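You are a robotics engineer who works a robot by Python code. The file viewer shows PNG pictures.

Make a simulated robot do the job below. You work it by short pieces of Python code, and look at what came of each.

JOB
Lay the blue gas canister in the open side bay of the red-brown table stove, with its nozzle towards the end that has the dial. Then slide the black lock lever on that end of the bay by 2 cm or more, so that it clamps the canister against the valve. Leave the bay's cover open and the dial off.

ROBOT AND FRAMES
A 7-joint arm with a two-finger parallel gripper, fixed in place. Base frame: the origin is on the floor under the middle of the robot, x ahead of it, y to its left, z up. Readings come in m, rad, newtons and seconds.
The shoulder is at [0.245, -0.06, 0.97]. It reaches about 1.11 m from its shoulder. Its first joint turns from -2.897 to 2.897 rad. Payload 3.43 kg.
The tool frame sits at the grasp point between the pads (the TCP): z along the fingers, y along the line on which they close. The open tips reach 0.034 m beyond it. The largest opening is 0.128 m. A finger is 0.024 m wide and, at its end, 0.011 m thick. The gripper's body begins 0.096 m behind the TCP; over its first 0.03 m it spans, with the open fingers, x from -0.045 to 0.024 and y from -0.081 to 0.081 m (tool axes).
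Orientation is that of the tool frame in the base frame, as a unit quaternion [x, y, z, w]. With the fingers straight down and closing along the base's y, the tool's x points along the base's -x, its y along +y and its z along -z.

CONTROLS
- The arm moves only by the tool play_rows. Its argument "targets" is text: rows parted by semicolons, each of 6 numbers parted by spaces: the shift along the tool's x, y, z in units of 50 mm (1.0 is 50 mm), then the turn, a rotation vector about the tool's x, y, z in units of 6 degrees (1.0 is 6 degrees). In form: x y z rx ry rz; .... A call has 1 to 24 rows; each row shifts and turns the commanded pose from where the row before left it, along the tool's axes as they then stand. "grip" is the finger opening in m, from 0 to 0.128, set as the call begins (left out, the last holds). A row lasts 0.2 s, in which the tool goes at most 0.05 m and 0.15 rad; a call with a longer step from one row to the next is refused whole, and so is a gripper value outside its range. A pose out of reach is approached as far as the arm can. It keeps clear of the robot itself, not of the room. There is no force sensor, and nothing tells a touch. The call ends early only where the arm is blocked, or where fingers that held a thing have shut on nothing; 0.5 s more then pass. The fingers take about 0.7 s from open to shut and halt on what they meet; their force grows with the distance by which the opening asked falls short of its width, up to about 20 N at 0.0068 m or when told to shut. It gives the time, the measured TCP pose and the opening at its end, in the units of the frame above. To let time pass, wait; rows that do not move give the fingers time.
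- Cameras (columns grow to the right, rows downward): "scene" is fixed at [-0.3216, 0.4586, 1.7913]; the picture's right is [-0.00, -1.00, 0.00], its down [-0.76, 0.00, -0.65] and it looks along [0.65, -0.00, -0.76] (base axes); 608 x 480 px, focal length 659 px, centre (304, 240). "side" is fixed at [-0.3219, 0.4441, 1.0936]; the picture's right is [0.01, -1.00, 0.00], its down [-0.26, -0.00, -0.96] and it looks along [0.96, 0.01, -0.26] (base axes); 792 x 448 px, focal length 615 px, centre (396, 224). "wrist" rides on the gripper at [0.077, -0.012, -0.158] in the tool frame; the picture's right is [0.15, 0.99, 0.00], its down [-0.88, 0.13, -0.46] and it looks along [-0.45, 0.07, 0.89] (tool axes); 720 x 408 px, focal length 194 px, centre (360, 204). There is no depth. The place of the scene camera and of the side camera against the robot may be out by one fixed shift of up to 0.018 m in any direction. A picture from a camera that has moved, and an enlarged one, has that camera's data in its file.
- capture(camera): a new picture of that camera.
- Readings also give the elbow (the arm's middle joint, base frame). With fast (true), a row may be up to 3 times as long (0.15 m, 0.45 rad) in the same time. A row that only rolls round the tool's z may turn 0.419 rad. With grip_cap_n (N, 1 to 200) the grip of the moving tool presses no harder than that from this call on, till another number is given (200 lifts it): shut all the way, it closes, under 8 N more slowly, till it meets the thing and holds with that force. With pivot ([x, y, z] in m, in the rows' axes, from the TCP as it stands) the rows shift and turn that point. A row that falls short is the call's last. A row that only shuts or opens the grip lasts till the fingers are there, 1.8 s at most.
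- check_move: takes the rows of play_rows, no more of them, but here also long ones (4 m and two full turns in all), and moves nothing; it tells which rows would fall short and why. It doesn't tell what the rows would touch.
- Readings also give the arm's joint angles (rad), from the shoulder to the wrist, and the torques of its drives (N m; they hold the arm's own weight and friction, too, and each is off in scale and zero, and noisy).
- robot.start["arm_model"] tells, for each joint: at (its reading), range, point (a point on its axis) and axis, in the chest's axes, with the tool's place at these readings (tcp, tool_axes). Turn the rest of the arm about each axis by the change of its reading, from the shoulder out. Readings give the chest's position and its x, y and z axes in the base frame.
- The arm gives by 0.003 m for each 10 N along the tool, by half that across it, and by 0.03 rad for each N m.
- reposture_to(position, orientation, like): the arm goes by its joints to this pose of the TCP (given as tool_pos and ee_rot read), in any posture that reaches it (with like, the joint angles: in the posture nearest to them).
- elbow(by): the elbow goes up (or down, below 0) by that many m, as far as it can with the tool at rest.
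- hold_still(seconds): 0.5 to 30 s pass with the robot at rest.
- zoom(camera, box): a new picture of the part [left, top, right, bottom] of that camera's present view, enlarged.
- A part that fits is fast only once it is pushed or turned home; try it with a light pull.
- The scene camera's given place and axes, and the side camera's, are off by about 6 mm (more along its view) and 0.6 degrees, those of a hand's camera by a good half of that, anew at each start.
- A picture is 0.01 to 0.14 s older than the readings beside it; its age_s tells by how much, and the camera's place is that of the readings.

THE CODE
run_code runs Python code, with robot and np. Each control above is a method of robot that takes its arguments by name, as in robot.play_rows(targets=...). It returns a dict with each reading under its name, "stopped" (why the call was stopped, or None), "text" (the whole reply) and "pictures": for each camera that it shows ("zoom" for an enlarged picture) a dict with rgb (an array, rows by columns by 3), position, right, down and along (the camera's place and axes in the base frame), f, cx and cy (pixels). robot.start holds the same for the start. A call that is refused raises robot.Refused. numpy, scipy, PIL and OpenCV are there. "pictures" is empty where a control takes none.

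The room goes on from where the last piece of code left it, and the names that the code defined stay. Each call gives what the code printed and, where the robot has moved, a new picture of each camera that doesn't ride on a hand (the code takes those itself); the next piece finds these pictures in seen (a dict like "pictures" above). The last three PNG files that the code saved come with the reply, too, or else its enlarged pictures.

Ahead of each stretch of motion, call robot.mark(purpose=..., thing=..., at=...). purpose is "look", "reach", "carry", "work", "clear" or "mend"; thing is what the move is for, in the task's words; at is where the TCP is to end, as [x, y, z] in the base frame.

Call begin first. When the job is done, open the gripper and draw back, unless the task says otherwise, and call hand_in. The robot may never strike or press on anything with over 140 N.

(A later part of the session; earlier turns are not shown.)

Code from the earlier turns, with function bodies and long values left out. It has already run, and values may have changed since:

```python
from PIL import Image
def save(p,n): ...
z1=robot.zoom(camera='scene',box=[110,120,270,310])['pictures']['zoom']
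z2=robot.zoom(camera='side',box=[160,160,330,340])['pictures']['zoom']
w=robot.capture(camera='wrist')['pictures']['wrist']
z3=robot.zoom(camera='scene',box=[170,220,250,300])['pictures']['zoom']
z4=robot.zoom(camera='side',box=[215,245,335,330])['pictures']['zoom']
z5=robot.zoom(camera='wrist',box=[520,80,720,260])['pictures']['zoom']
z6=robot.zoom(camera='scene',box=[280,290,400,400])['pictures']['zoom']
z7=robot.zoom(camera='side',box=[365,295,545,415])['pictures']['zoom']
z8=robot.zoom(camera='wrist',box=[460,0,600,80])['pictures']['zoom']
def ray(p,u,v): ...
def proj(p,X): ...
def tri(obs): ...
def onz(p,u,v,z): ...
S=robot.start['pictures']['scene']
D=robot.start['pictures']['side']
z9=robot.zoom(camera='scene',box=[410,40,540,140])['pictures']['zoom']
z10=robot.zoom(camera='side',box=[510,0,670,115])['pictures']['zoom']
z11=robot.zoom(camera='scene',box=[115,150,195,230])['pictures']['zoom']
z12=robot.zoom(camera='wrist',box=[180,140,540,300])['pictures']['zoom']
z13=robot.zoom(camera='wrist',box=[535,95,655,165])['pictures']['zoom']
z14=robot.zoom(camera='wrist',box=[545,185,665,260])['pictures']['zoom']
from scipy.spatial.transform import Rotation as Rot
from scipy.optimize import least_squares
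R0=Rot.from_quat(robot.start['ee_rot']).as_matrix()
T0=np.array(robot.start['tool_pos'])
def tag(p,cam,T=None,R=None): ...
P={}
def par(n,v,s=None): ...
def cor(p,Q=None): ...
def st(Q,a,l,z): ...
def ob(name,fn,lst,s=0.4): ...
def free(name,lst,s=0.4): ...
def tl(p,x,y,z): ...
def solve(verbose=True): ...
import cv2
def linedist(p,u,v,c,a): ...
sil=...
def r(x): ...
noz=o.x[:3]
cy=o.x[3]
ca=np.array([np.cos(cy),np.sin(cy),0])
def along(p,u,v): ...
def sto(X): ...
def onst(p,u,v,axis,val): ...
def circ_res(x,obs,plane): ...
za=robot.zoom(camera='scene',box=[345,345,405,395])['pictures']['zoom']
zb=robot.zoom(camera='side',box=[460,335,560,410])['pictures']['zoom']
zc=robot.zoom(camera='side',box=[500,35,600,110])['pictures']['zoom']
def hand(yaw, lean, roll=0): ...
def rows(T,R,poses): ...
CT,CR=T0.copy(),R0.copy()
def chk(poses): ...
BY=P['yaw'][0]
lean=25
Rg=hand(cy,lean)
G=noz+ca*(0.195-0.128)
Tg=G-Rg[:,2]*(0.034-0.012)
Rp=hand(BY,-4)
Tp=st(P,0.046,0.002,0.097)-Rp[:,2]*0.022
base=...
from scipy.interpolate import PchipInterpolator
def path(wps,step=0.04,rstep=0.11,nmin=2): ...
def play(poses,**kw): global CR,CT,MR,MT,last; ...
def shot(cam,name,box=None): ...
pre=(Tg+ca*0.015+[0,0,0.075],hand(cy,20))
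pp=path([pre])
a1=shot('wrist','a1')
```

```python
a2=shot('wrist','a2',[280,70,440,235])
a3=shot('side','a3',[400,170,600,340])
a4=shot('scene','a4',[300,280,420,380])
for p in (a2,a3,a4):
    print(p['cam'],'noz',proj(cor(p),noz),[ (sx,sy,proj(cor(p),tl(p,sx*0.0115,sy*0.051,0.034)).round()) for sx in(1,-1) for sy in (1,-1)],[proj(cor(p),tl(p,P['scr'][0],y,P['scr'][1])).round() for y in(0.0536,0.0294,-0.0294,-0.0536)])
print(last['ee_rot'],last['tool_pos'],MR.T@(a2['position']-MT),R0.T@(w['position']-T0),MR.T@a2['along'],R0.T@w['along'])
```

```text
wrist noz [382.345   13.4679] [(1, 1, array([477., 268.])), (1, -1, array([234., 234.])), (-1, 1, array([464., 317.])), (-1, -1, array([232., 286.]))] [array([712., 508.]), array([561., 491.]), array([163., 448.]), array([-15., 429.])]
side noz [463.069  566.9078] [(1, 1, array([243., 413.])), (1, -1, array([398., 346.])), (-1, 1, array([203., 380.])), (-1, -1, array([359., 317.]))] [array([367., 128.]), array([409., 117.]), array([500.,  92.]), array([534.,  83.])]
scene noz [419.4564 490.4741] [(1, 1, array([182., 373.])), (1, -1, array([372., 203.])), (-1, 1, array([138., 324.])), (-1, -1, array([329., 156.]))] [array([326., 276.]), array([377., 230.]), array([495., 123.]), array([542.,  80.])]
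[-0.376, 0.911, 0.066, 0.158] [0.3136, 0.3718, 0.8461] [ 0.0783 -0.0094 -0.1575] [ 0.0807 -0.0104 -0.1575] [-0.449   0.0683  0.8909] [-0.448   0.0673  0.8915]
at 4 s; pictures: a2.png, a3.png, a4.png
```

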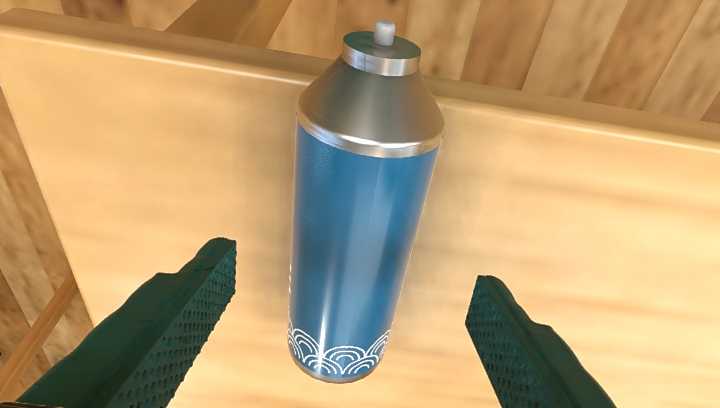

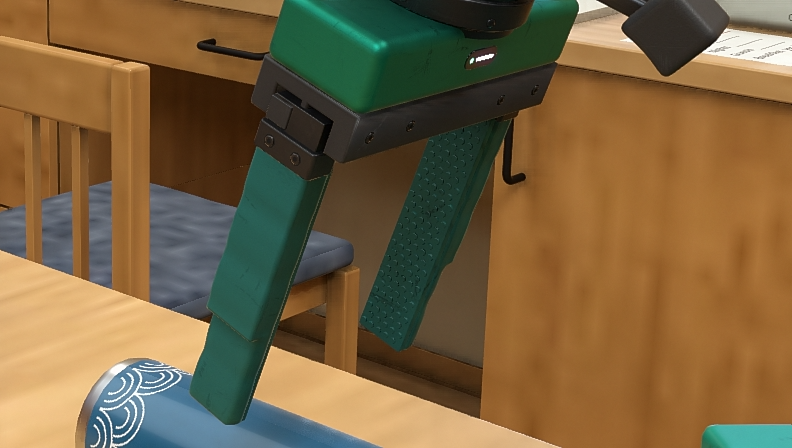

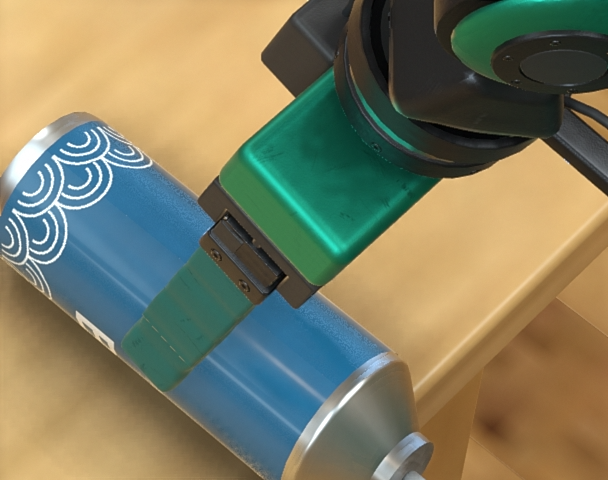

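```python
CAMT=np.array([0.077,-0.012,-0.158])
def stop(k,wp,pics):
    T=0.5*(wp['T']+wp['position']-wp['R']@CAMT)
    for p in pics: p['k']=k;p['Tb']=T
    par('dp%d'%k,[0,0,0],0.0012);par('dr%d'%k,[0,0,0],0.003)
stop(0,w,[S,z1,z3,z6,z9,z11,D,z2,z4,z7,z10,w,z5,z8,z12,z13,z14,za,zb,zc]);stop(1,a1,[a1,a2,a3,a4])
def tpose(Q,p): return p['Tb']+Q['dp%d'%p['k']],Rot.from_rotvec(Q['dr%d'%p['k']]).as_matrix()@p['R']
CURQ=[P]
def cor(p,Q=None):
    Q=Q or P;CURQ[0]=Q;c=p['cam'];q=dict(p)
    if c=='wrist':
        T,R=tpose(Q,p);Rr=Rot.from_rotvec(R@Q['wristr']).as_matrix()@R@p['R'].T;q['position']=T+R@(CAMT+Q['wristp'])
    else:
        Rr=Rot.from_rotvec(Q[c+'r']).as_matrix();q['position']=p['position']+Q[c+'p']+Q['shift']
    for k in('right','down','along'):q[k]=Rr@p[k]
    return q
def tl(p,x,y,z):
    T,R=tpose(CURQ[0],p);return T+R@np.array([x,y,z])
def screws(p,lst,s=0.4):
    for (sg,k),uv in zip([(1,3),(1,2),(-1,2),(-1,3)],lst):
        if uv: ob('scr',lambda Q,p,sg=sg,k=k:tl(p,Q['scr'][0],sg*Q['scr'][k],Q['scr'][1]),[(p,*uv)],s)
def tips(p,gap,d,s=0.6):
    for (sx,sy),uv in d.items(): ob('tip',lambda Q,p,sx=sx,sy=sy:tl(p,sx*Q['tipx'][0],sy*(Q['tipy'][0]-0.064+gap/2),Q['tipz'][0]),[(p,*uv)],s)
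screws(a3,[(371,137),(410,126),(502,100),(535,90)])
tips(a3,0.1,{(1,1):(243,421),(1,-1):(399,352),(-1,-1):(360,324)})
tips(a2,0.1,{(1,1):(478,275),(1,-1):(236,240),(-1,1):(465,322),(-1,-1):(235,290)})
free('noz',[(za,391,352),(zb,487,301),(a2,385,24)])
ob('tab',lambda Q,p:Q['tab'],[(a1,207,81)],1.2)
solve()
noz=P['noz'].copy()
sil2=sil+[(a2,296,130),(a2,292,240),(a2,289,335),(a2,440,150),(a2,415,245),(a2,389,340)]
def r(x):
    c=x[:3];a=np.array([np.cos(x[3]),np.sin(x[3]),0])
    return [linedist(p,u,v,c,a)-x[4] for p,u,v in sil2]+list(c-noz)
o=least_squares(r,[0.26,0.32,0.75,0.7,0.033]);print(o.x,np.array(r(o.x)))
print('true tool',tpose(P,a1)[0],'cmd',CT,np.degrees(Rot.from_matrix(tpose(P,a1)[1]@CR.T).as_rotvec()),'start',tpose(P,w)[0]-T0)
```

```text
code6:68: RuntimeWarning: invalid value encountered in sqrt
  P.update(un(o.x));sd=un(np.sqrt(np.diag(np.linalg.pinv(o.jac.T@o.jac))))
shift [ 0.006   0.0048 -0.0128] +- [0.0052 0.0042 0.0045]
scenep [ 0.0063  0.0005 -0.0023] +- [0.0046 0.0038 0.0041]
scener [-0.0003 -0.0109 -0.0026] +- [0.0027 0.0038 0.0031]
sidep [-0.0042  0.0006 -0.0004] +- [0.0042 0.0037 0.0039]
sider [ 0.0024 -0.0084  0.0004] +- [0.0018 0.0026 0.0026]
wristp [-0.0023  0.0024 -0.0009] +- [0.0007 0.0002 0.0012]
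wristr [-0.0016 -0.0015  0.0001] +- [0.0012 0.0028 0.0018]
o [0.5222 0.6398 0.7201] +- [0.0017 0.0019 0.0018]
yaw [0.7873] +- [0.003]
W [0.0471] +- [0.0003]
H [0.0813] +- [0.0006]
L [0.2583] +- [0.0015]
lev [-0.0283  0.0139  0.0596 -0.0735] +- [0.0009 0.0006 0.0008    nan]
scr [ 0.0231 -0.1058  0.0293  0.0535] +- [0.0005 0.0011 0.0002 0.0003]
tipx [0.0114] +- [0.0002]
tipz [0.0339] +- [0.0009]
tipy [0.065] +- [0.0003]
covN [0.5726 0.5876 0.8982] +- [0.0016 0.0018 0.0016]
covF [0.7572 0.7725 0.897 ] +- [0.0025 0.0027 0.0019]
tab [0.4244 0.2157 0.7163] +- [0.0018 0.0014 0.0023]
dp0 [-0.0003  0.0002  0.001 ] +- [0.0011 0.001  0.0011]
dr0 [ 0.0003  0.0011 -0.0001] +- [0.0019 0.0025 0.0024]
dp1 [ 0.0002 -0.0003 -0.0008] +- [0.0011 0.001  0.0011]
dr1 [ 0.0008 -0.0007  0.0006] +- [0.0025 0.0026 0.0026]
noz [0.2644 0.3214 0.7514] +- [0.0013 0.0011 0.0017]
[('B', 'side', [0.5, 1.9]), ('levLo', 'wrist', [1.9, -2.5]), ('levRi', 'side', [-2.2, -0.3])] 28.101073163200596
[0.2641 0.3217 0.7517 0.7869 0.0332] [ 0.0005 -0.     -0.0006 -0.0005 -0.0005 -0.0003  0.0001  0.0004 -0.0002
  0.0003  0.0002  0.0002 -0.0001 -0.      0.0004 -0.0003  0.0002  0.
 -0.0005  0.0001  0.0004  0.0002 -0.0003  0.0003  0.0003]
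true tool [0.3125 0.3721 0.8449] cmd [0.3169 0.3718 0.8448] [-0.0987  0.2232 -0.1366] start [-0.0021  0.001   0.0007]
at 4 s; pictures: none, as the robot has not moved
```

```python
noz=o.x[:3].copy();cy=o.x[3];ca=np.array([np.cos(cy),np.sin(cy),0])
CT=CT+np.array([-0.003,0.0007,0.0004])
Rg=hand(cy,25);G=noz+ca*(0.1945-0.128);G[2]=0.752;Tg=G-Rg[:,2]*(0.034-0.011)
pp=path([(Tg+ca*0.003+[0,0,0.03],hand(cy,23.5)),(Tg,Rg)],step=0.025);chk(pp)
robot.mark(purpose='reach',thing='blue gas canister',at=Tg.tolist())
play(pp,grip=0.085)
play([(CT,CR)],grip=0.0)
b1=shot('wrist','b1',[260,70,460,250]);b2=shot('side','b2',[365,270,565,420])
```

```text
every row is in reach
clock: 5.1
tool_pos: [0.3041, 0.361, 0.7741]
ee_rot: [-0.375, 0.902, 0.082, 0.198]
finger_gap: 0.085
joint angles: [-1.265, 0.431, 0.604, 2.512, 0.616, 0.007, 0.922]
joint torques: [1.31, -19.36, 2.5, -3.33, 0.92, -0.57, -0.32]
elbow: [0.2915, 0.1589, 1.3698]
joints allow a turn about the tool's z of: [2.094, -3.84]
chest position: [0.2577, -0.0002, 0.965]
chest axes: [[0.9999, 0.0, -0.0136], [0.0, 1.0, 0.0], [0.0136, 0.0, 0.9999]]
stopped None err [-0.0001 -0.0009  0.0013] [-0.2017  0.1547  0.0538]
clock: 6.3
tool_pos: [0.304, 0.3603, 0.775]
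ee_rot: [-0.375, 0.902, 0.084, 0.197]
finger_gap: 0.0651
joint angles: [-1.262, 0.428, 0.604, 2.515, 0.611, 0.002, 0.922]
joint torques: [1.14, -18.25, 2.25, -3.43, 1.22, -0.47, -0.24]
elbow: [0.2877, 0.1571, 1.3711]
joints allow a turn about the tool's z of: [2.094, -3.84]
chest position: [0.2577, -0.0002, 0.965]
chest axes: [[0.9999, 0.0, -0.0136], [0.0, 1.0, 0.0], [0.0136, 0.0, 0.9999]]
stopped None err [-0.0002 -0.0016  0.0022] [-0.038   0.3438  0.1091]
at 6 s; pictures: scene, side, b1.png, b2.png
```

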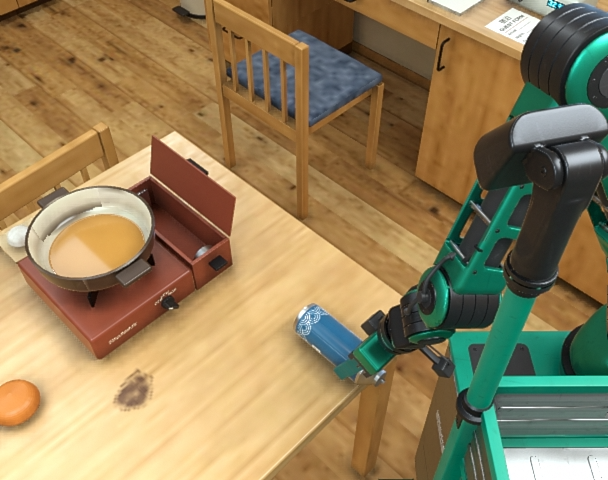

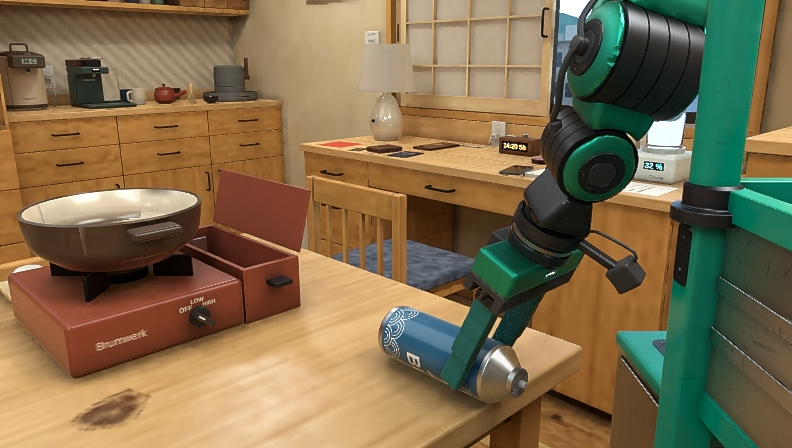

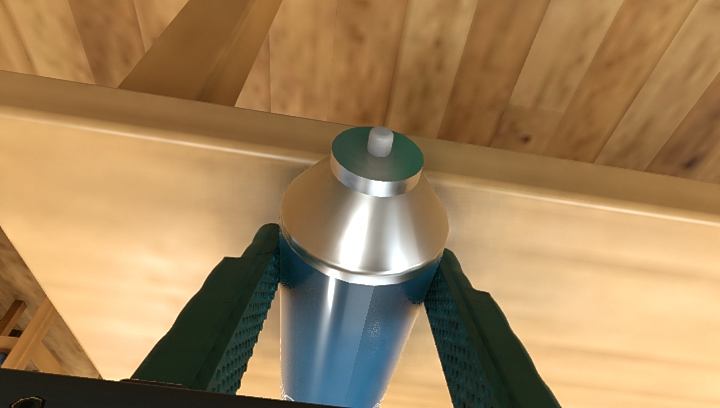

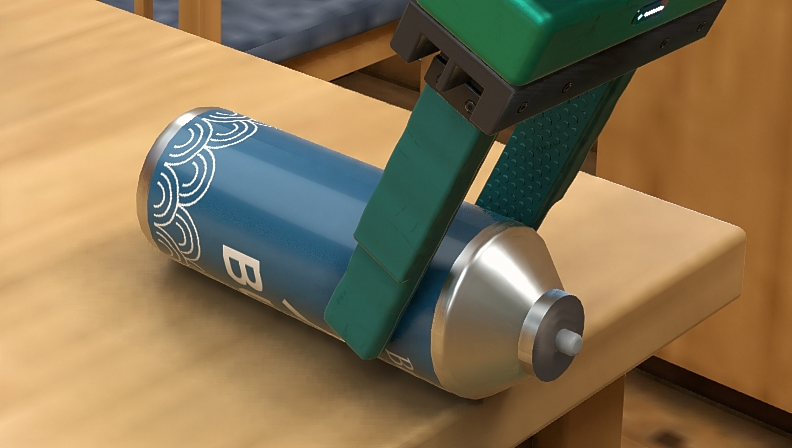

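```python
stop(2,b1,[b1,b2])
robot.mark(purpose='carry',thing='blue gas canister',at=st(P,0.047,0,0.12).tolist())
pp=path([(Tg+ca*0.004+[0,0,0.02],hand(cy,25)),(Tg+ca*0.025+[0,0,0.055],hand(cy,23))],step=0.025);chk(pp)
play(pp)
c1=shot('wrist','c1',[260,70,460,250]);c2=shot('side','c2',[345,230,545,380])
```

```text
every row is in reach
clock: 7.7
tool_pos: [0.321, 0.3791, 0.8278]
ee_rot: [-0.375, 0.906, 0.077, 0.182]
finger_gap: 0.0651
joint angles: [-1.159, 0.291, 0.606, 2.426, 0.503, 0.19, 0.768]
joint torques: [0.19, -18.68, 2.2, -6.41, 1.27, -0.87, -0.22]
elbow: [0.2886, 0.0973, 1.3981]
joints allow a turn about the tool's z of: [2.269, -3.665]
chest position: [0.2577, -0.0001, 0.965]
chest axes: [[0.9999, 0.0, -0.0137], [0.0, 1.0, -0.0001], [0.0137, 0.0001, 0.9999]]
stopped None err [-0.0009 -0.0005 -0.    ] [-0.0271  0.2717 -0.0832]
at 8 s; pictures: scene, side, c1.png, c2.png
```

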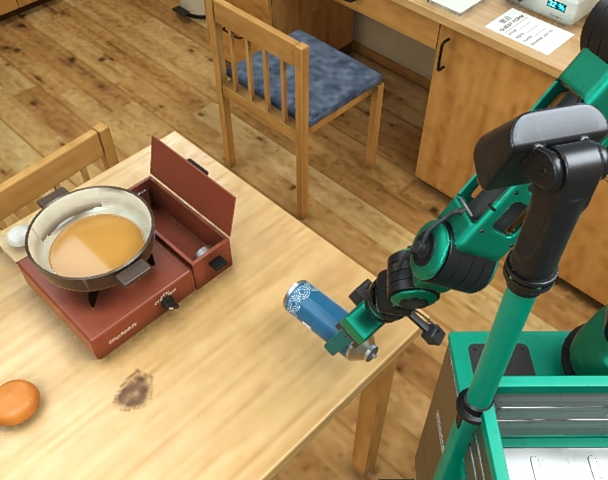

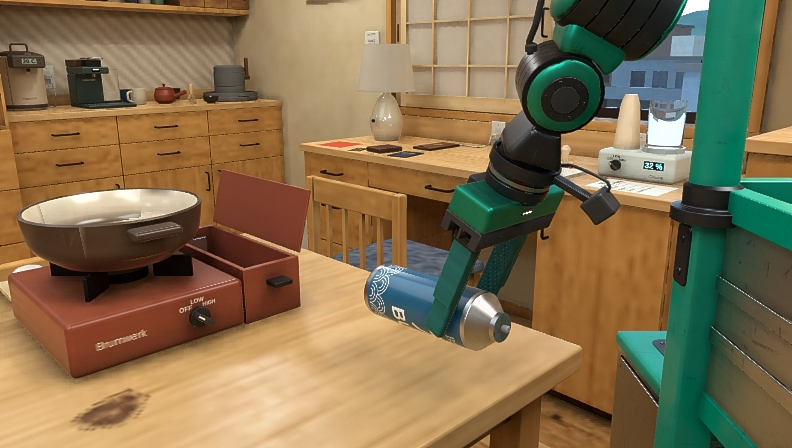

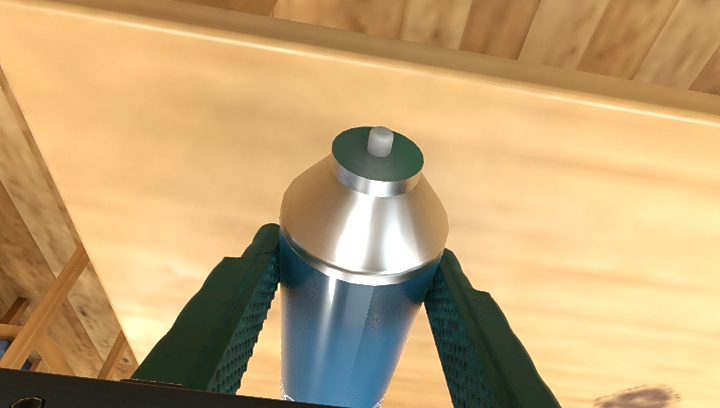

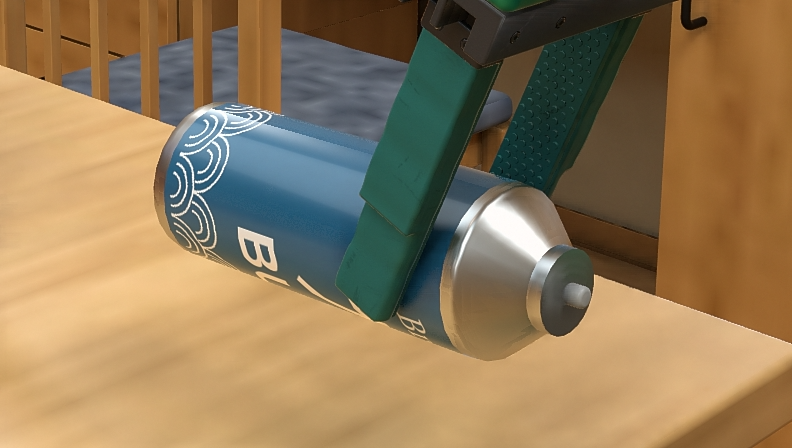

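```python
stop(3,c1,[c1,c2])
BY=P['yaw'][0]
def gp(a,l,z,al):
    R=hand(BY,25-al);return st(P,a,l,z)-R[:,2]*0.023,R
pp=path([gp(-0.15,0,0.16,9),gp(-0.015,0,0.155,21)],step=0.035);print(len(pp));chk(pp)
play(pp)
d1=shot('wrist','d1',[230,100,490,290]);d2=shot('side','d2',[190,190,370,335]);d3=shot('scene','d3',[130,170,280,300])
stop(4,d1,[d1,d2,d3])
```

```text
12
every row is in reach
clock: 10.6
tool_pos: [0.5103, 0.6283, 0.8974]
ee_rot: [-0.384, 0.923, 0.014, 0.031]
finger_gap: 0.0651
joint angles: [-1.124, 0.75, 0.298, 1.244, 0.515, 1.049, 0.087]
joint torques: [0.34, -38.07, 2.83, -11.12, 0.17, -0.46, -0.21]
elbow: [0.3817, 0.2524, 1.2736]
joints allow a turn about the tool's z of: [3.491, -4.363]
chest position: [0.2578, -0.0001, 0.9649]
chest axes: [[0.9999, 0.0, -0.0137], [0.0, 1.0, -0.0001], [0.0137, 0.0001, 0.9999]]
stopped None err [-0.0002  0.0003 -0.0006] [0.0083 0.1562 0.0706]
at 11 s; pictures: scene, side, d1.png, d2.png, d3.png
```

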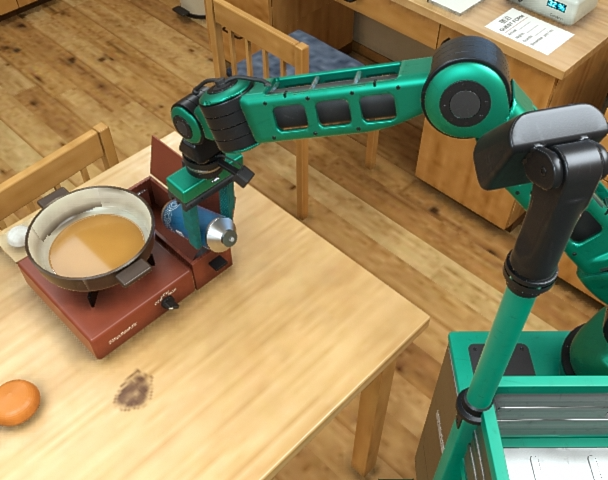

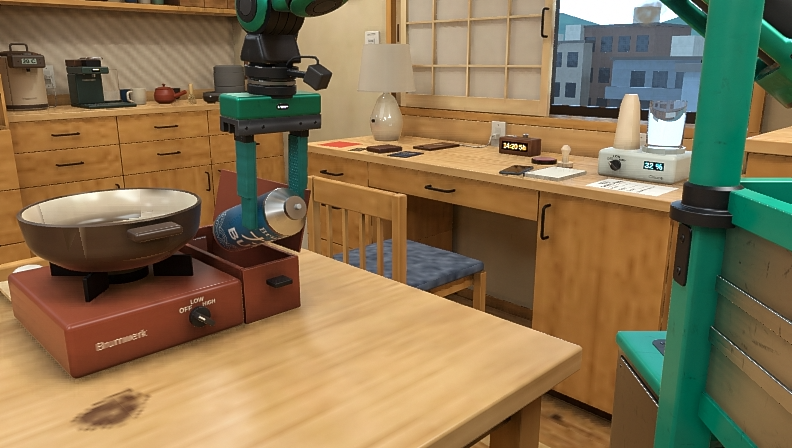

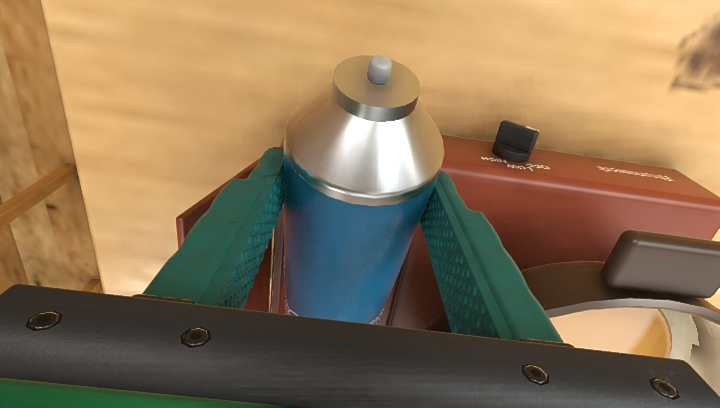

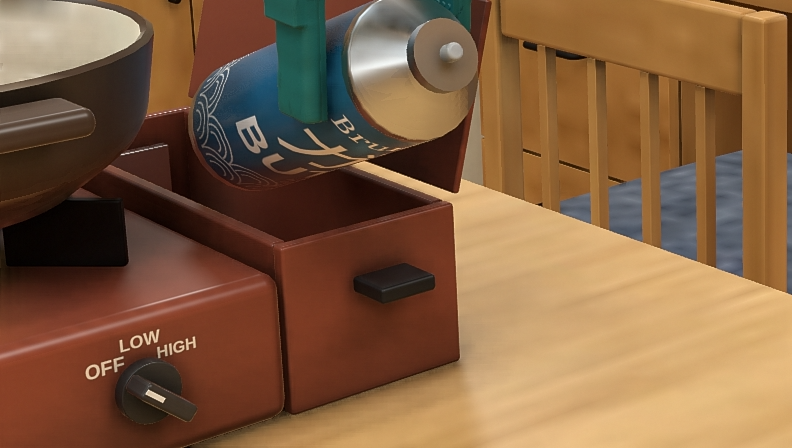

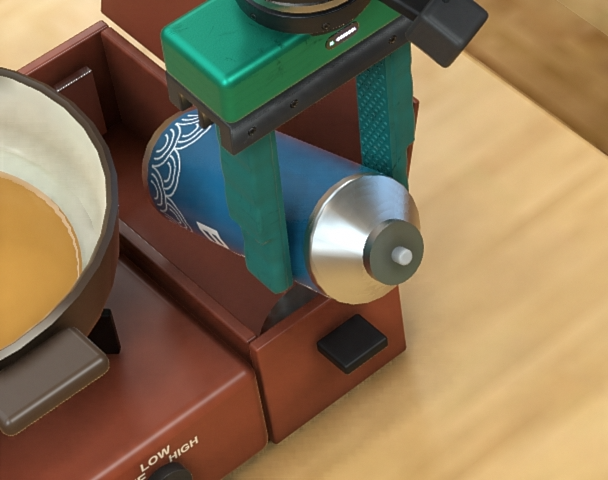

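```python
par('nozT',[0.06,0,-0.004])
ob('nozT',lambda Q,p:tl(p,*Q['nozT']),[(b1,381,133),(b2,574,345),(c1,381,133),(c2,582,297),(d1,380,63),(d2,454,51),(d3,404,256)])
screws(d3,[(251,131),(294,105),(391,43),None])
ob('covN',lambda Q,p:Q['covN'],[(d1,181,215)],0.6)
ob('A',lambda Q,p:st(Q,0,-Q['W'][0],Q['H'][0]),[(d2,452,203)]);ob('B',lambda Q,p:st(Q,0,Q['W'][0],Q['H'][0]),[(d2,281,246),(d3,255,349)])
tips(d2,0.0651,{(1,1):(327,121)})
solve()
silT=[(b1,280,295),(b1,282,380),(b1,418,310),(b1,387,385),(b2,222,108),(b2,380,168),(b2,175,259),(b2,320,328),(b2,430,381),(c2,240,104),(c2,370,143),(c2,490,177),(c2,195,253),(c2,330,304),(c2,440,345),(d2,222,66),(d2,270,45),(d2,350,8),(d2,270,188),(d2,400,149),(d3,280,134),(d3,355,168),(d3,170,221),(d3,240,256)]
def axisT(x): return np.array([-np.cos(x[0])*np.cos(x[1]),np.sin(x[1]),np.sin(x[0])*np.cos(x[1])])
def r(x):
    out=[]
    for p,u,v in silT:
        T,R=tpose(P,p);out.append(linedist(p,u,v,T+R@x[3:6],R@axisT(x))-x[2])
    return out+list(x[3:6]-P['nozT'])
o=least_squares(r,[0.43,0,0.033,*P['nozT']]);print(np.degrees(o.x[:2]),o.x[2:],np.array(r(o.x)))
nT=o.x[3:6].copy();aT=axisT(o.x)
T,R=tpose(P,d1);print('true-cmd',T-CT,np.degrees(Rot.from_matrix(R@CR.T).as_rotvec()));print('noz',sto(T+R@nT),'foot',sto(T+R@(nT+0.1945*aT)))
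print('walls',onst(d1,389,324,2,0.0813),onst(d1,405,265,2,0.0813),onst(d1,278,310,2,0.0813))
```

```text
shift [ 0.0081  0.0034 -0.0125] +- [0.0048 0.004  0.0042]
scenep [ 0.0084 -0.0002 -0.0016] +- [0.0047 0.0037 0.0039]
scener [ 0.0006 -0.0078 -0.0019] +- [0.0023 0.0031 0.0026]
sidep [-0.0051  0.001  -0.0011] +- [0.0044 0.0036 0.0038]
sider [ 0.0022 -0.0088  0.001 ] +- [0.0017 0.0024 0.0023]
wristp [-0.0024  0.0025 -0.0005] +- [0.0006 0.0002 0.0011]
wristr [-0.0014 -0.0019 -0.0003] +- [0.0012 0.0027 0.0017]
o [0.5214 0.6389 0.721 ] +- [0.0013 0.0011 0.0014]
yaw [0.7879] +- [0.0028]
W [0.0469] +- [0.0002]
H [0.0812] +- [0.0005]
L [0.2573] +- [0.0012]
lev [-0.0284  0.0138  0.0595 -0.0675] +- [0.0009 0.0006 0.0007    nan]
scr [ 0.0232 -0.1056  0.0292  0.0533] +- [0.0005 0.0011 0.0002 0.0003]
tipx [0.0113] +- [0.0002]
tipz [0.0338] +- [0.0009]
tipy [0.0649] +- [0.0003]
covN [0.571  0.5868 0.8983] +- [0.0012 0.001  0.0014]
covF [0.7555 0.7713 0.8976] +- [0.0021 0.0018 0.0016]
tab [0.4242 0.2157 0.7172] +- [0.0017 0.0012 0.0021]
dp0 [-0.0008  0.0004  0.001 ] +- [0.0011 0.0009 0.001 ]
dr0 [0.0006 0.0019 0.0007] +- [0.0017 0.0025 0.0023]
dp1 [ 0.0003 -0.0007 -0.0004] +- [0.001  0.0007 0.0008]
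dr1 [ 0.0005 -0.0007  0.0007] +- [0.0024 0.0026 0.0026]
noz [0.2647 0.321  0.752 ] +- [0.0011 0.0008 0.0014]
dp2 [-0.0003 -0.0001 -0.0004] +- [0.0011 0.0008 0.0009]
dr2 [ 0.0001 -0.0001 -0.    ] +- [0.003 0.003 0.003]
dp3 [0.     0.0002 0.    ] +- [0.0011 0.0007 0.0008]
dr3 [ 0.  0. -0.] +- [0.003 0.003 0.003]
dp4 [0.0006 0.0002 0.    ] +- [0.001  0.0009 0.0008]
dr4 [-0.0003 -0.0017 -0.    ] +- [0.0027 0.003  0.0028]
nozT [ 0.0592  0.0001 -0.0039] +- [0.0004 0.0002 0.0012]
[('levLo', 'wrist', [1.9, -2.6]), ('levRi', 'scene', [-1.8, -0.2]), ('levRi', 'side', [-2.3, -0.3]), ('scr', 'scene', [0.5, -2.0])] 34.83454876049058
[24.6914 -0.3265] [ 0.0327  0.0593  0.0006 -0.0037] [ 0.001   0.0001 -0.0004 -0.0006  0.0004  0.0008 -0.0004 -0.0006 -0.0005
  0.0001 -0.0007 -0.0006  0.      0.0001 -0.     -0.      0.0002  0.0014
 -0.      0.0003 -0.0005 -0.0019  0.0006  0.001   0.0001  0.0005  0.0002]
true-cmd [-0.0007  0.0009 -0.0006] [-0.007   0.0609  0.0701]
noz [-0.0746  0.0016  0.1761] foot [0.1073 0.0007 0.1072]
walls [0.1388 0.0486 0.0813] [0.0785 0.0495 0.0813] [ 0.1372 -0.0414  0.0813]
at 11 s; pictures: none, as the robot has not moved
```

```python
vobs=[(z3,205,235),(z3,218,205),(z3,245,174),(z3,280,153),(z13,290,264),(z13,340,250),(z13,385,228),(z13,410,203)]
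print('valve',least_squares(circ_res,[0.02,0.04,0.024],args=(vobs,'a')).x)
BY=P['yaw'][0];CT=CT+np.array([-0.0006,0.0005,-0.0004])
def canpose(ar,zr,al,l=0.0015):
    R=hand(BY,24.8-al);t=np.radians(al)
    F=st(P,ar+0.033*np.sin(t),l,zr+0.033*np.cos(t))
    f=nT+0.1945*aT;f[1]=0
    return F-R@f,R
end=canpose(0.141,0.0065,29)
pp=path([canpose(0.135,0.045,26.5),canpose(0.141,0.016,28.7),end],step=0.016,rstep=0.06)
for T,R in pp: print(sto(T+R@nT),sto(T+R@(nT+0.1945*aT)),sto(T+R@[0,0,0.034]))
chk(pp)
robot.mark(purpose='carry',thing='blue gas canister',at=end[0].tolist())
play(pp)
e1=shot('wrist','e1',[230,100,490,290]);e2=shot('side','e2',[190,190,340,335]);e3=shot('scene','e3',[130,170,280,300])
stop(5,e1,[e1,e2,e3])
```

```text
valve [0.0289 0.0418 0.0274]
[-0.0678  0.0015  0.1764] [0.1134 0.0003 0.1056] [-0.0064  0.0009  0.1422]
[-0.0548  0.0017  0.1752] [0.1247 0.0005 0.1003] [0.0058 0.0011 0.1396]
[-0.0409  0.0019  0.1711] [0.1366 0.0008 0.0915] [0.0187 0.0013 0.134 ]
[-0.0299  0.002   0.1652] [0.1456 0.0009 0.0813] [0.0288 0.0015 0.1267]
[-0.0218  0.0021  0.158 ] [0.1517 0.001  0.0701] [0.0359 0.0015 0.1181]
[-0.0157  0.0021  0.1457] [0.1559 0.001  0.054 ] [0.0412 0.0015 0.1045]
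[-0.0136  0.0021  0.1349] [0.157  0.001  0.0414] [0.0429 0.0015 0.0931]
[-0.0133  0.0021  0.1293] [0.157  0.001  0.0354] [0.043  0.0015 0.0874]
every row is in reach
clock: 12.4
tool_pos: [0.5525, 0.6719, 0.842]
ee_rot: [-0.384, 0.922, -0.013, -0.035]
finger_gap: 0.0651
joint angles: [-1.173, 1.026, 0.141, 0.819, 0.447, 1.34, 0.03]
joint torques: [0.57, -42.03, 0.93, -9.93, 0.07, 0.09, -0.25]
elbow: [0.4009, 0.3214, 1.1702]
joints allow a turn about the tool's z of: [3.665, -4.363]
chest position: [0.2578, -0.0001, 0.9649]
chest axes: [[0.9999, 0.0, -0.0138], [0.0, 1.0, -0.0001], [0.0138, 0.0001, 0.9999]]
stopped None err [ 0.0001 -0.0004 -0.0003] [0.0619 0.1736 0.0727]
at 12 s; pictures: scene, side, e1.png, e2.png, e3.png
```

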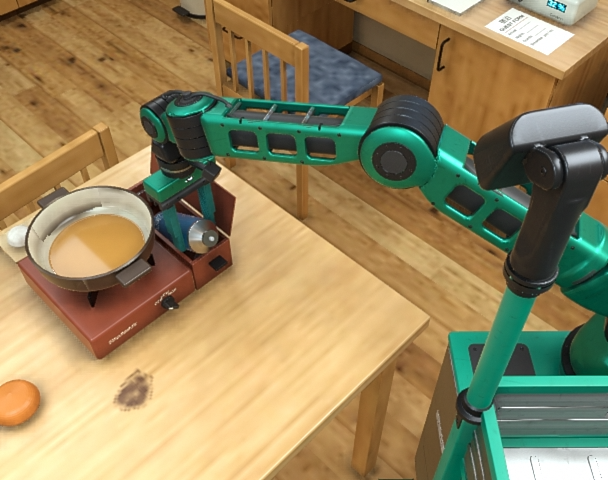

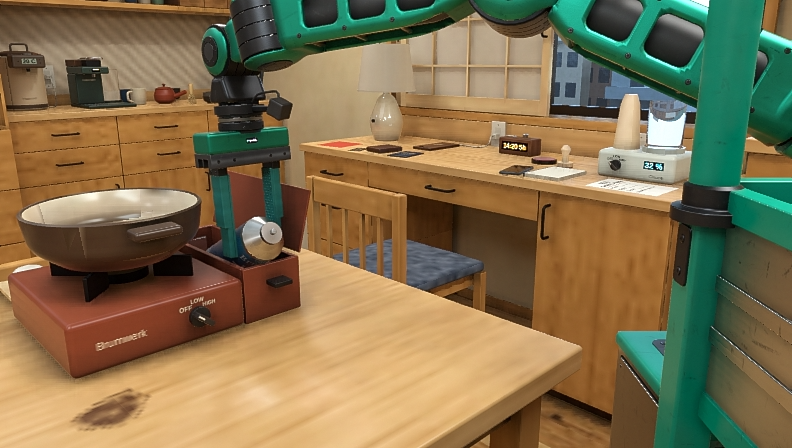

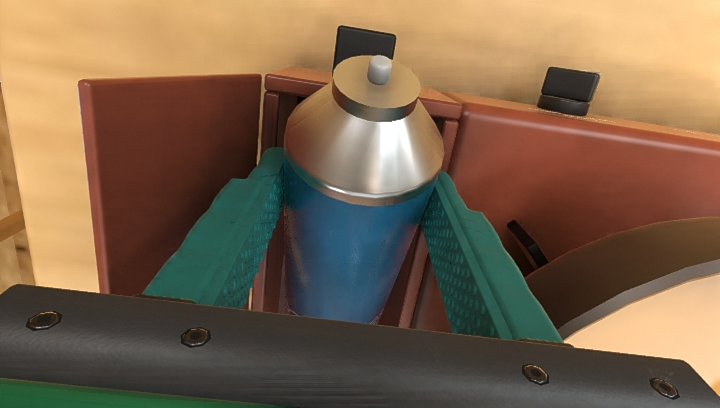

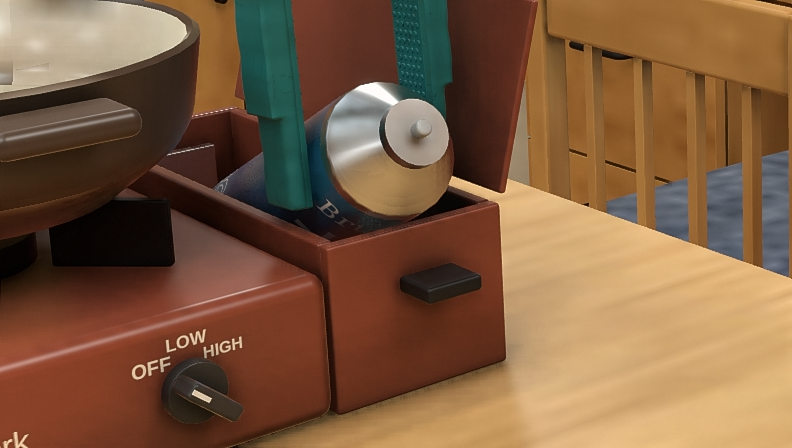

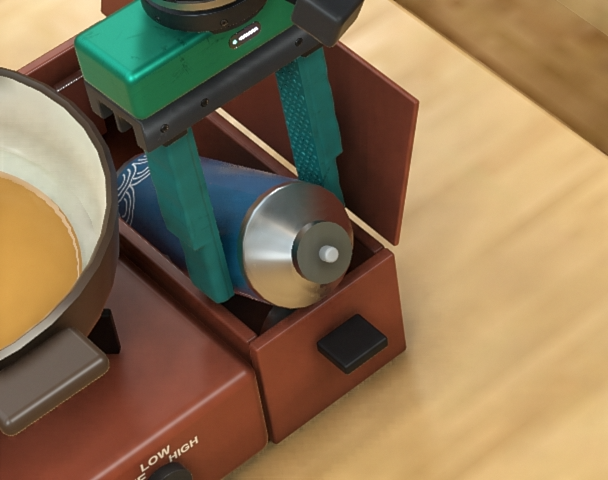

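```python
ob('nozT',lambda Q,p:tl(p,*Q['nozT']),[(e1,380,63),(e2,423,128),(e3,330,254)])
screws(e3,[(163,129),(204,103),(300,41),None])
ob('covN',lambda Q,p:Q['covN'],[(e1,85,80)],0.6)
ob('A',lambda Q,p:st(Q,0,-Q['W'][0],Q['H'][0]),[(e1,265,76)]);ob('B',lambda Q,p:st(Q,0,Q['W'][0],Q['H'][0]),[(e1,463,107)])
solve(False);print(P['o'],P['yaw'],P['H'],P['nozT'])
T,R=tpose(P,e1);print('true-cmd',T-CT,'noz',sto(T+R@P['nozT']),'foot',sto(T+R@(P['nozT']+0.1945*aT)))
ft=sto(T+R@(P['nozT']+0.1945*aT))
if abs(ft[2]-0.035)<0.003:
    robot.mark(purpose='carry',thing='blue gas canister',at=CT.tolist())
    play([(CT,CR)],grip=0.071)
    f1=shot('wrist','f1',[230,100,490,290]);f2=shot('side','f2',[190,190,340,335]);f3=shot('scene','f3',[130,170,280,300])
    stop(6,f1,[f1,f2,f3])
```

```text
[0.5217 0.6395 0.7205] [0.7873] [0.0813] [ 0.0592  0.0002 -0.0039]
true-cmd [-0.0008 -0.0003  0.0007] noz [-0.0147  0.0019  0.1308] foot [0.1554 0.001  0.0365]
clock: 13.2
tool_pos: [0.5523, 0.6724, 0.8411]
ee_rot: [-0.384, 0.923, -0.013, -0.037]
finger_gap: 0.0709
joint angles: [-1.173, 1.031, 0.14, 0.81, 0.443, 1.347, 0.03]
joint torques: [1.13, -41.33, 1.22, -9.9, 0.1, -0.09, -0.31]
elbow: [0.3982, 0.3203, 1.1711]
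joints allow a turn about the tool's z of: [3.665, -4.363]
chest position: [0.2578, -0.0001, 0.965]
chest axes: [[0.9999, 0.0, -0.0137], [0.0, 1.0, -0.0001], [0.0137, 0.0001, 0.9999]]
stopped None err [-0.0001  0.0001 -0.0012] [-0.0244  0.381   0.0255]
at 13 s; pictures: scene, side, f1.png, f2.png, f3.png
```

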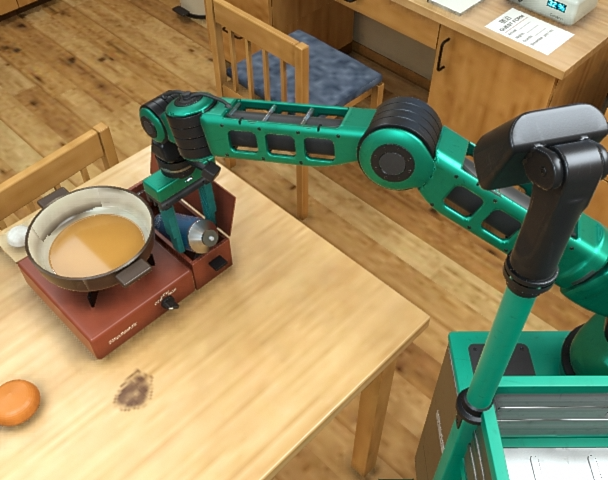

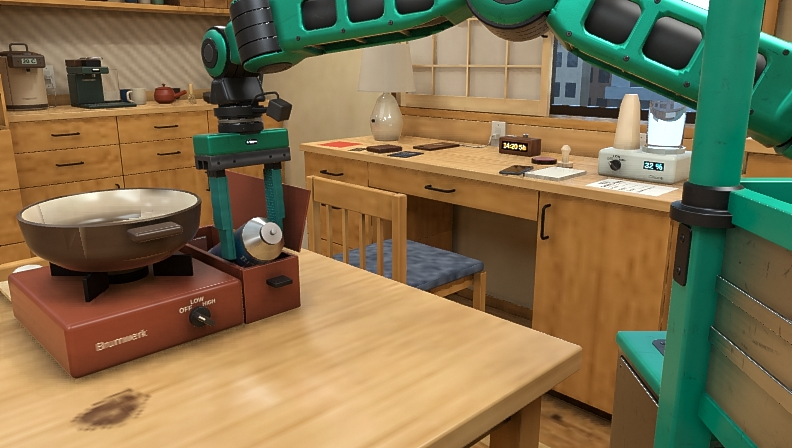

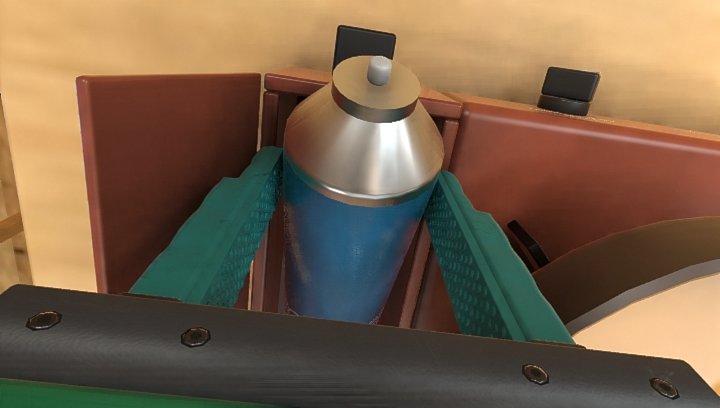

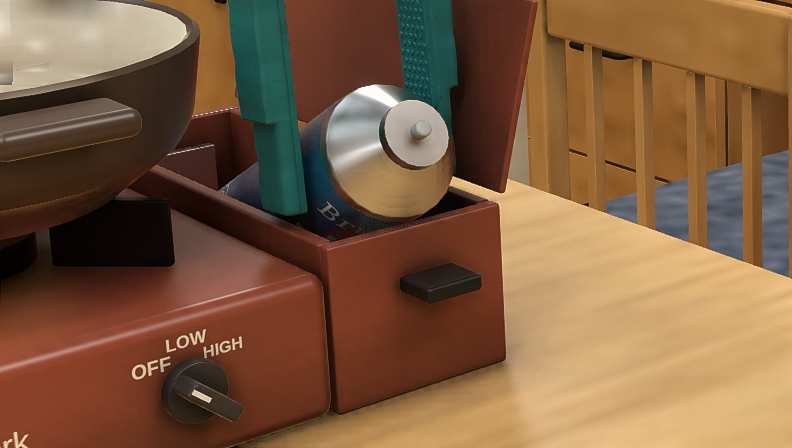

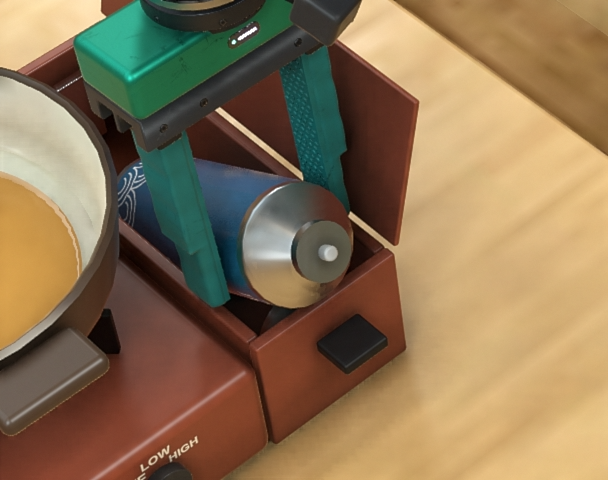

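```python
screws(f3,[(163,129),(204,103),(299,42),None])
ob('covN',lambda Q,p:Q['covN'],[(f1,82,76)],0.6)
ob('A',lambda Q,p:st(Q,0,-Q['W'][0],Q['H'][0]),[(f1,264,74)]);ob('B',lambda Q,p:st(Q,0,Q['W'][0],Q['H'][0]),[(f1,463,106)])
free('noz2',[(f1,380,63),(f2,423,129),(f3,329,253)])
free('col2',[(f1,376,81),(f2,416,133),(f3,324,251)])
solve(False)
T,R=tpose(P,f1);print('true-cmd',T-CT,np.degrees(Rot.from_matrix(R@CR.T).as_rotvec()));print(sto(P['noz2']),sto(P['col2']),P['o'],P['yaw'],P['L'])
lc=sto(P['col2'])[1]
for n,q in dict(face_top=(373,108),face_bot=(380,56),back_top=(372,122),sh=(364,190),blue=(362,206)).items(): print(n,onst(f1,*q,1,lc))
C=P['col2'];al=np.radians(29.7);ax=st(P,np.cos(al),0,-np.sin(al))-P['o'];up=st(P,np.sin(al),0,np.cos(al))-P['o'];lat=st(P,0,1,0)-P['o']
def draw(p,name,C,ax,up):
    im=p['rgb'].copy();t=np.linspace(0,2*np.pi,40)
    for s,r_ in((0,0.0155),(0.006,0.0155),(0.027,0.033),(0.188,0.033)):
        for u,v in proj(cor(p),C+s*ax+r_*(np.outer(np.cos(t),up)+np.outer(np.sin(t),lat))): cv2.circle(im,(int(round(u)),int(round(v))),1,(0,255,0),-1)
    Image.fromarray(im).save(name)
for p,n in((f1,'g1.png'),(f2,'g2.png'),(f3,'g3.png')):draw(p,n,C,ax,up)
print('plate',sto(tri([(cor(z11),258,234),(cor(z2),300,192)])[0]),'low',onst(z11,283,335,1,-0.025),'top',onst(z11,258,236,1,-0.025),onst(z11,250,229,1,-0.025),onst(e2,215,146,1,-0.025))
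print('valve',least_squares(circ_res,[0.02,0.04,0.024],args=(vobs,'a')).x)
```

```text
true-cmd [-0.0005  0.0004 -0.0004] [-0.0391  0.3585  0.0419]
[-0.0137  0.0019  0.1305] [-0.0075  0.0016  0.1272] [0.5218 0.6396 0.7205] [0.7868] [0.2576]
face_top [0.0012 0.0016 0.1333]
face_bot [-0.016   0.0016  0.1268]
back_top [0.0051 0.0016 0.1396]
sh [0.0253 0.0016 0.1533]
blue [0.0301 0.0016 0.1559]
plate [ 0.2439 -0.025   0.0648] low [ 0.2448 -0.025   0.0122] top [ 0.245  -0.025   0.0629] [ 0.2497 -0.025   0.0632] [ 0.2434 -0.025   0.0647]
valve [0.0289 0.0421 0.0272]
at 13 s; pictures: g1.png, g2.png, g3.png
```

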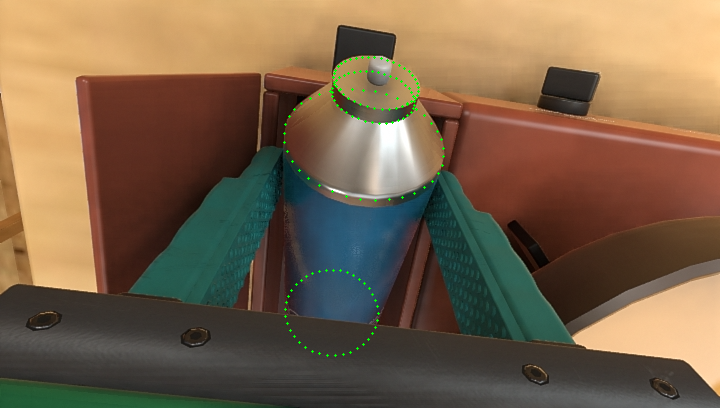

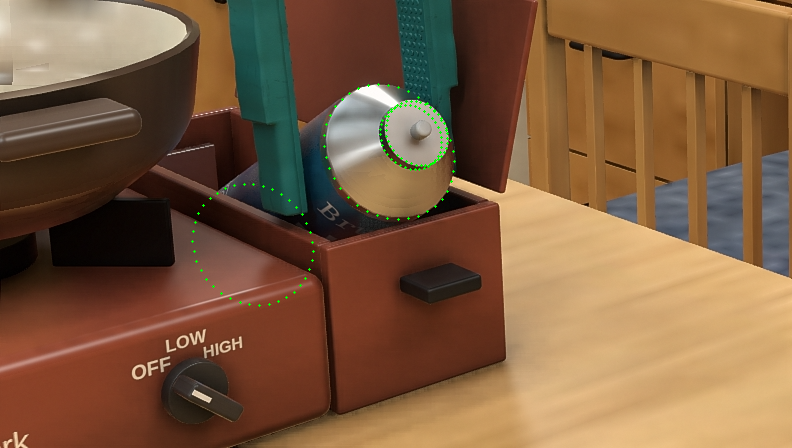

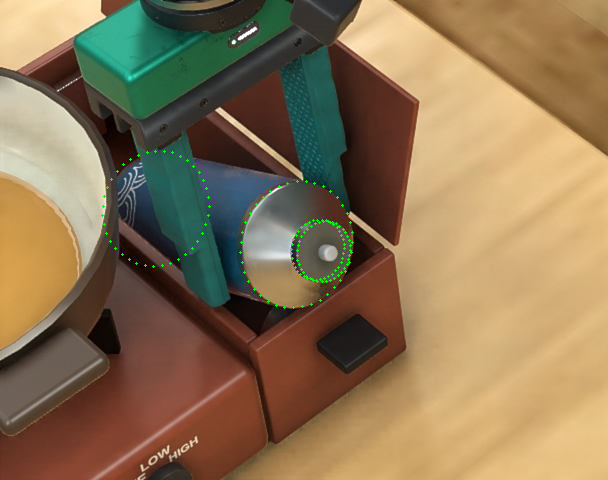

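```python
BY=P['yaw'][0]
Rc=hand(BY,-23);Tc=C+0.0068*ax-Rc@np.array([-0.012,0,0.025])
pp=path([(Tc,Rc)],step=0.022,rstep=0.09)
for T,R in pp: print(sto(T+R@[0,0,0.034]),sto(T+R@[-0.023,0,-0.096]))
chk(pp)
robot.mark(purpose='reach',thing='collar of the blue gas canister',at=Tc.tolist())
play(pp)
h1=shot('wrist','h1',[270,130,450,270]);h2=shot('side','h2',[210,170,360,315]);h3=shot('scene','h3',[130,160,280,290])
stop(7,h1,[h1,h2,h3])
for p,n in((h1,'h1.png'),(h2,'h2.png'),(h3,'h3.png')):draw(p,n,C,ax,up)
T,R=tpose(P,h1);print(R.T@(C-T),R.T@(C+0.006*ax-T))
```

```text
[0.0369 0.0014 0.0907] [0.0732 0.0014 0.2176]
[0.0263 0.0014 0.0963] [0.07   0.0014 0.2209]
[0.0129 0.0015 0.1036] [0.0659 0.0015 0.2245]
[-0.0003  0.0015  0.111 ] [0.0615 0.0015 0.2277]
[-0.0109  0.0016  0.1171] [0.0577 0.0016 0.2299]
[-0.0162  0.0016  0.1202] [0.0558 0.0016 0.2309]
every row is in reach
clock: 16.0
tool_pos: [0.5178, 0.6377, 0.8723]
ee_rot: [-0.375, 0.904, -0.076, -0.188]
finger_gap: 0.0709
joint angles: [-1.136, 1.133, 0.148, 0.581, 0.108, 1.799, 0.33]
joint torques: [0.74, -41.79, 1.98, -9.96, -0.03, 0.22, -0.36]
elbow: [0.4243, 0.337, 1.1278]
joints allow a turn about the tool's z of: [3.142, -0.349]
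chest position: [0.2577, -0.0002, 0.965]
chest axes: [[0.9999, 0.0, -0.0137], [0.0, 1.0, 0.0], [0.0137, 0.0, 0.9999]]
stopped None err [-0.0008 -0.001   0.0003] [-0.1451  0.436  -0.0622]
[-0.0067 -0.0007  0.0235] [-0.0127 -0.0007  0.0242]
at 16 s; pictures: scene, side, h1.png, h2.png, h3.png
```

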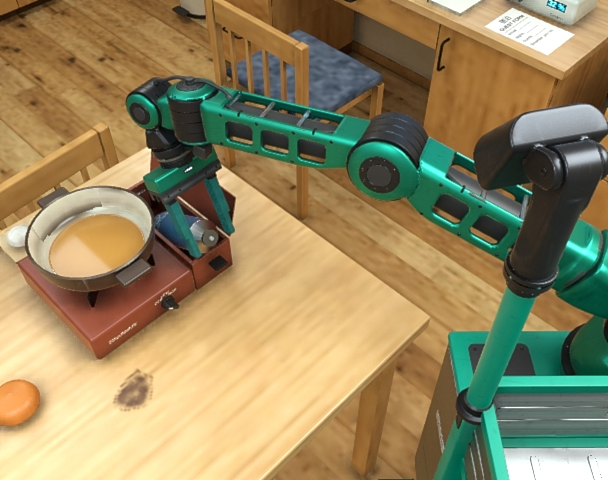

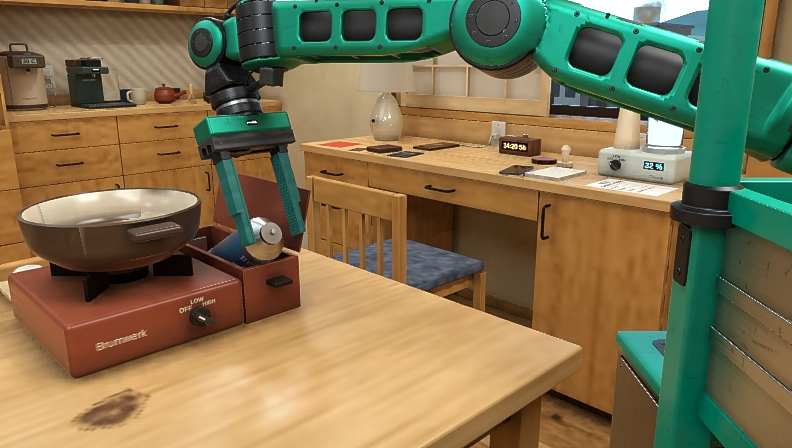

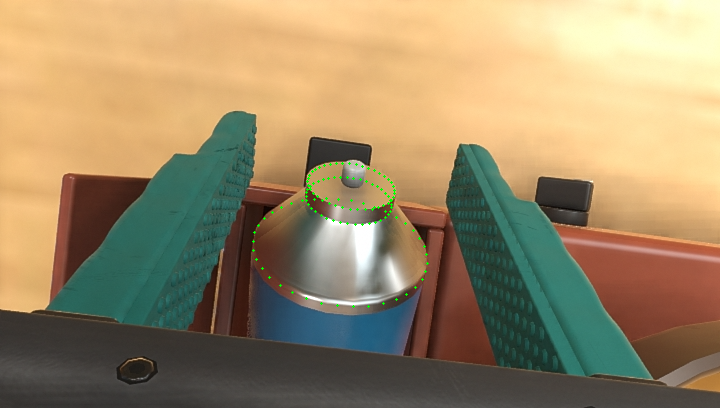

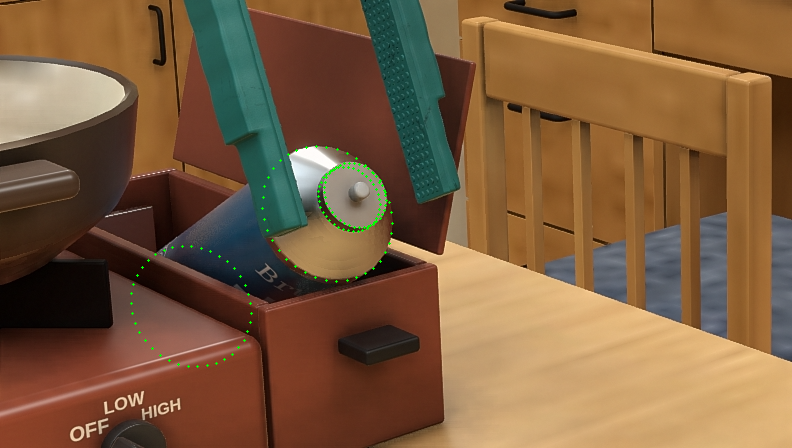

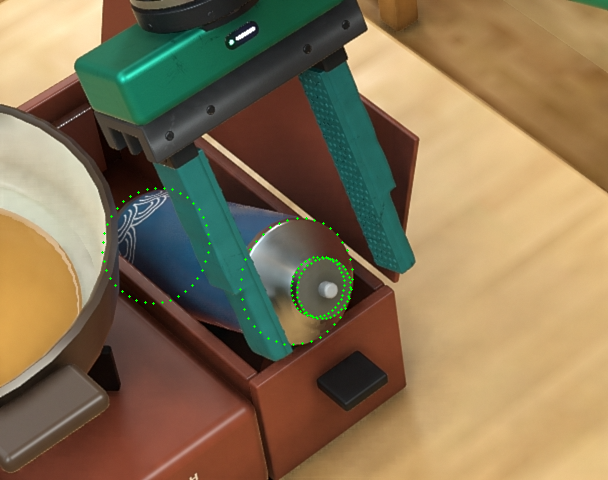

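```python
play([(CT,CR)],grip=0.0)
i1=shot('wrist','i1',[270,130,450,270]);i2=shot('side','i2',[210,170,360,315]);i3=shot('scene','i3',[130,160,280,290])
stop(8,i1,[i1,i2,i3])
for p,n in((i1,'i1.png'),(i2,'i2.png'),(i3,'i3.png')):draw(p,n,C,ax,up)
T,R=tpose(P,i1);print(R.T@(C-T),R.T@(C+0.006*ax-T),T-CT)
```

```text
clock: 16.9
tool_pos: [0.5179, 0.6379, 0.8721]
ee_rot: [-0.374, 0.905, -0.078, -0.187]
finger_gap: 0.0314
joint angles: [-1.138, 1.133, 0.145, 0.579, 0.108, 1.799, 0.332]
joint torques: [-0.09, -43.38, 1.8, -9.59, -0.16, 0.35, -0.22]
elbow: [0.4215, 0.3322, 1.1231]
joints allow a turn about the tool's z of: [3.142, -0.349]
chest position: [0.2578, -0.0001, 0.9649]
chest axes: [[0.9999, 0.0, -0.0138], [0.0, 1.0, -0.0001], [0.0138, 0.0001, 0.9999]]
stopped None err [-0.0007 -0.0008  0.0001] [-0.3218  0.2161 -0.158 ]
[-0.0066 -0.0003  0.0237] [-0.0125 -0.0003  0.0243] [-0.0011 -0.0006 -0.    ]
at 17 s; pictures: scene, side, i1.png, i2.png, i3.png
```

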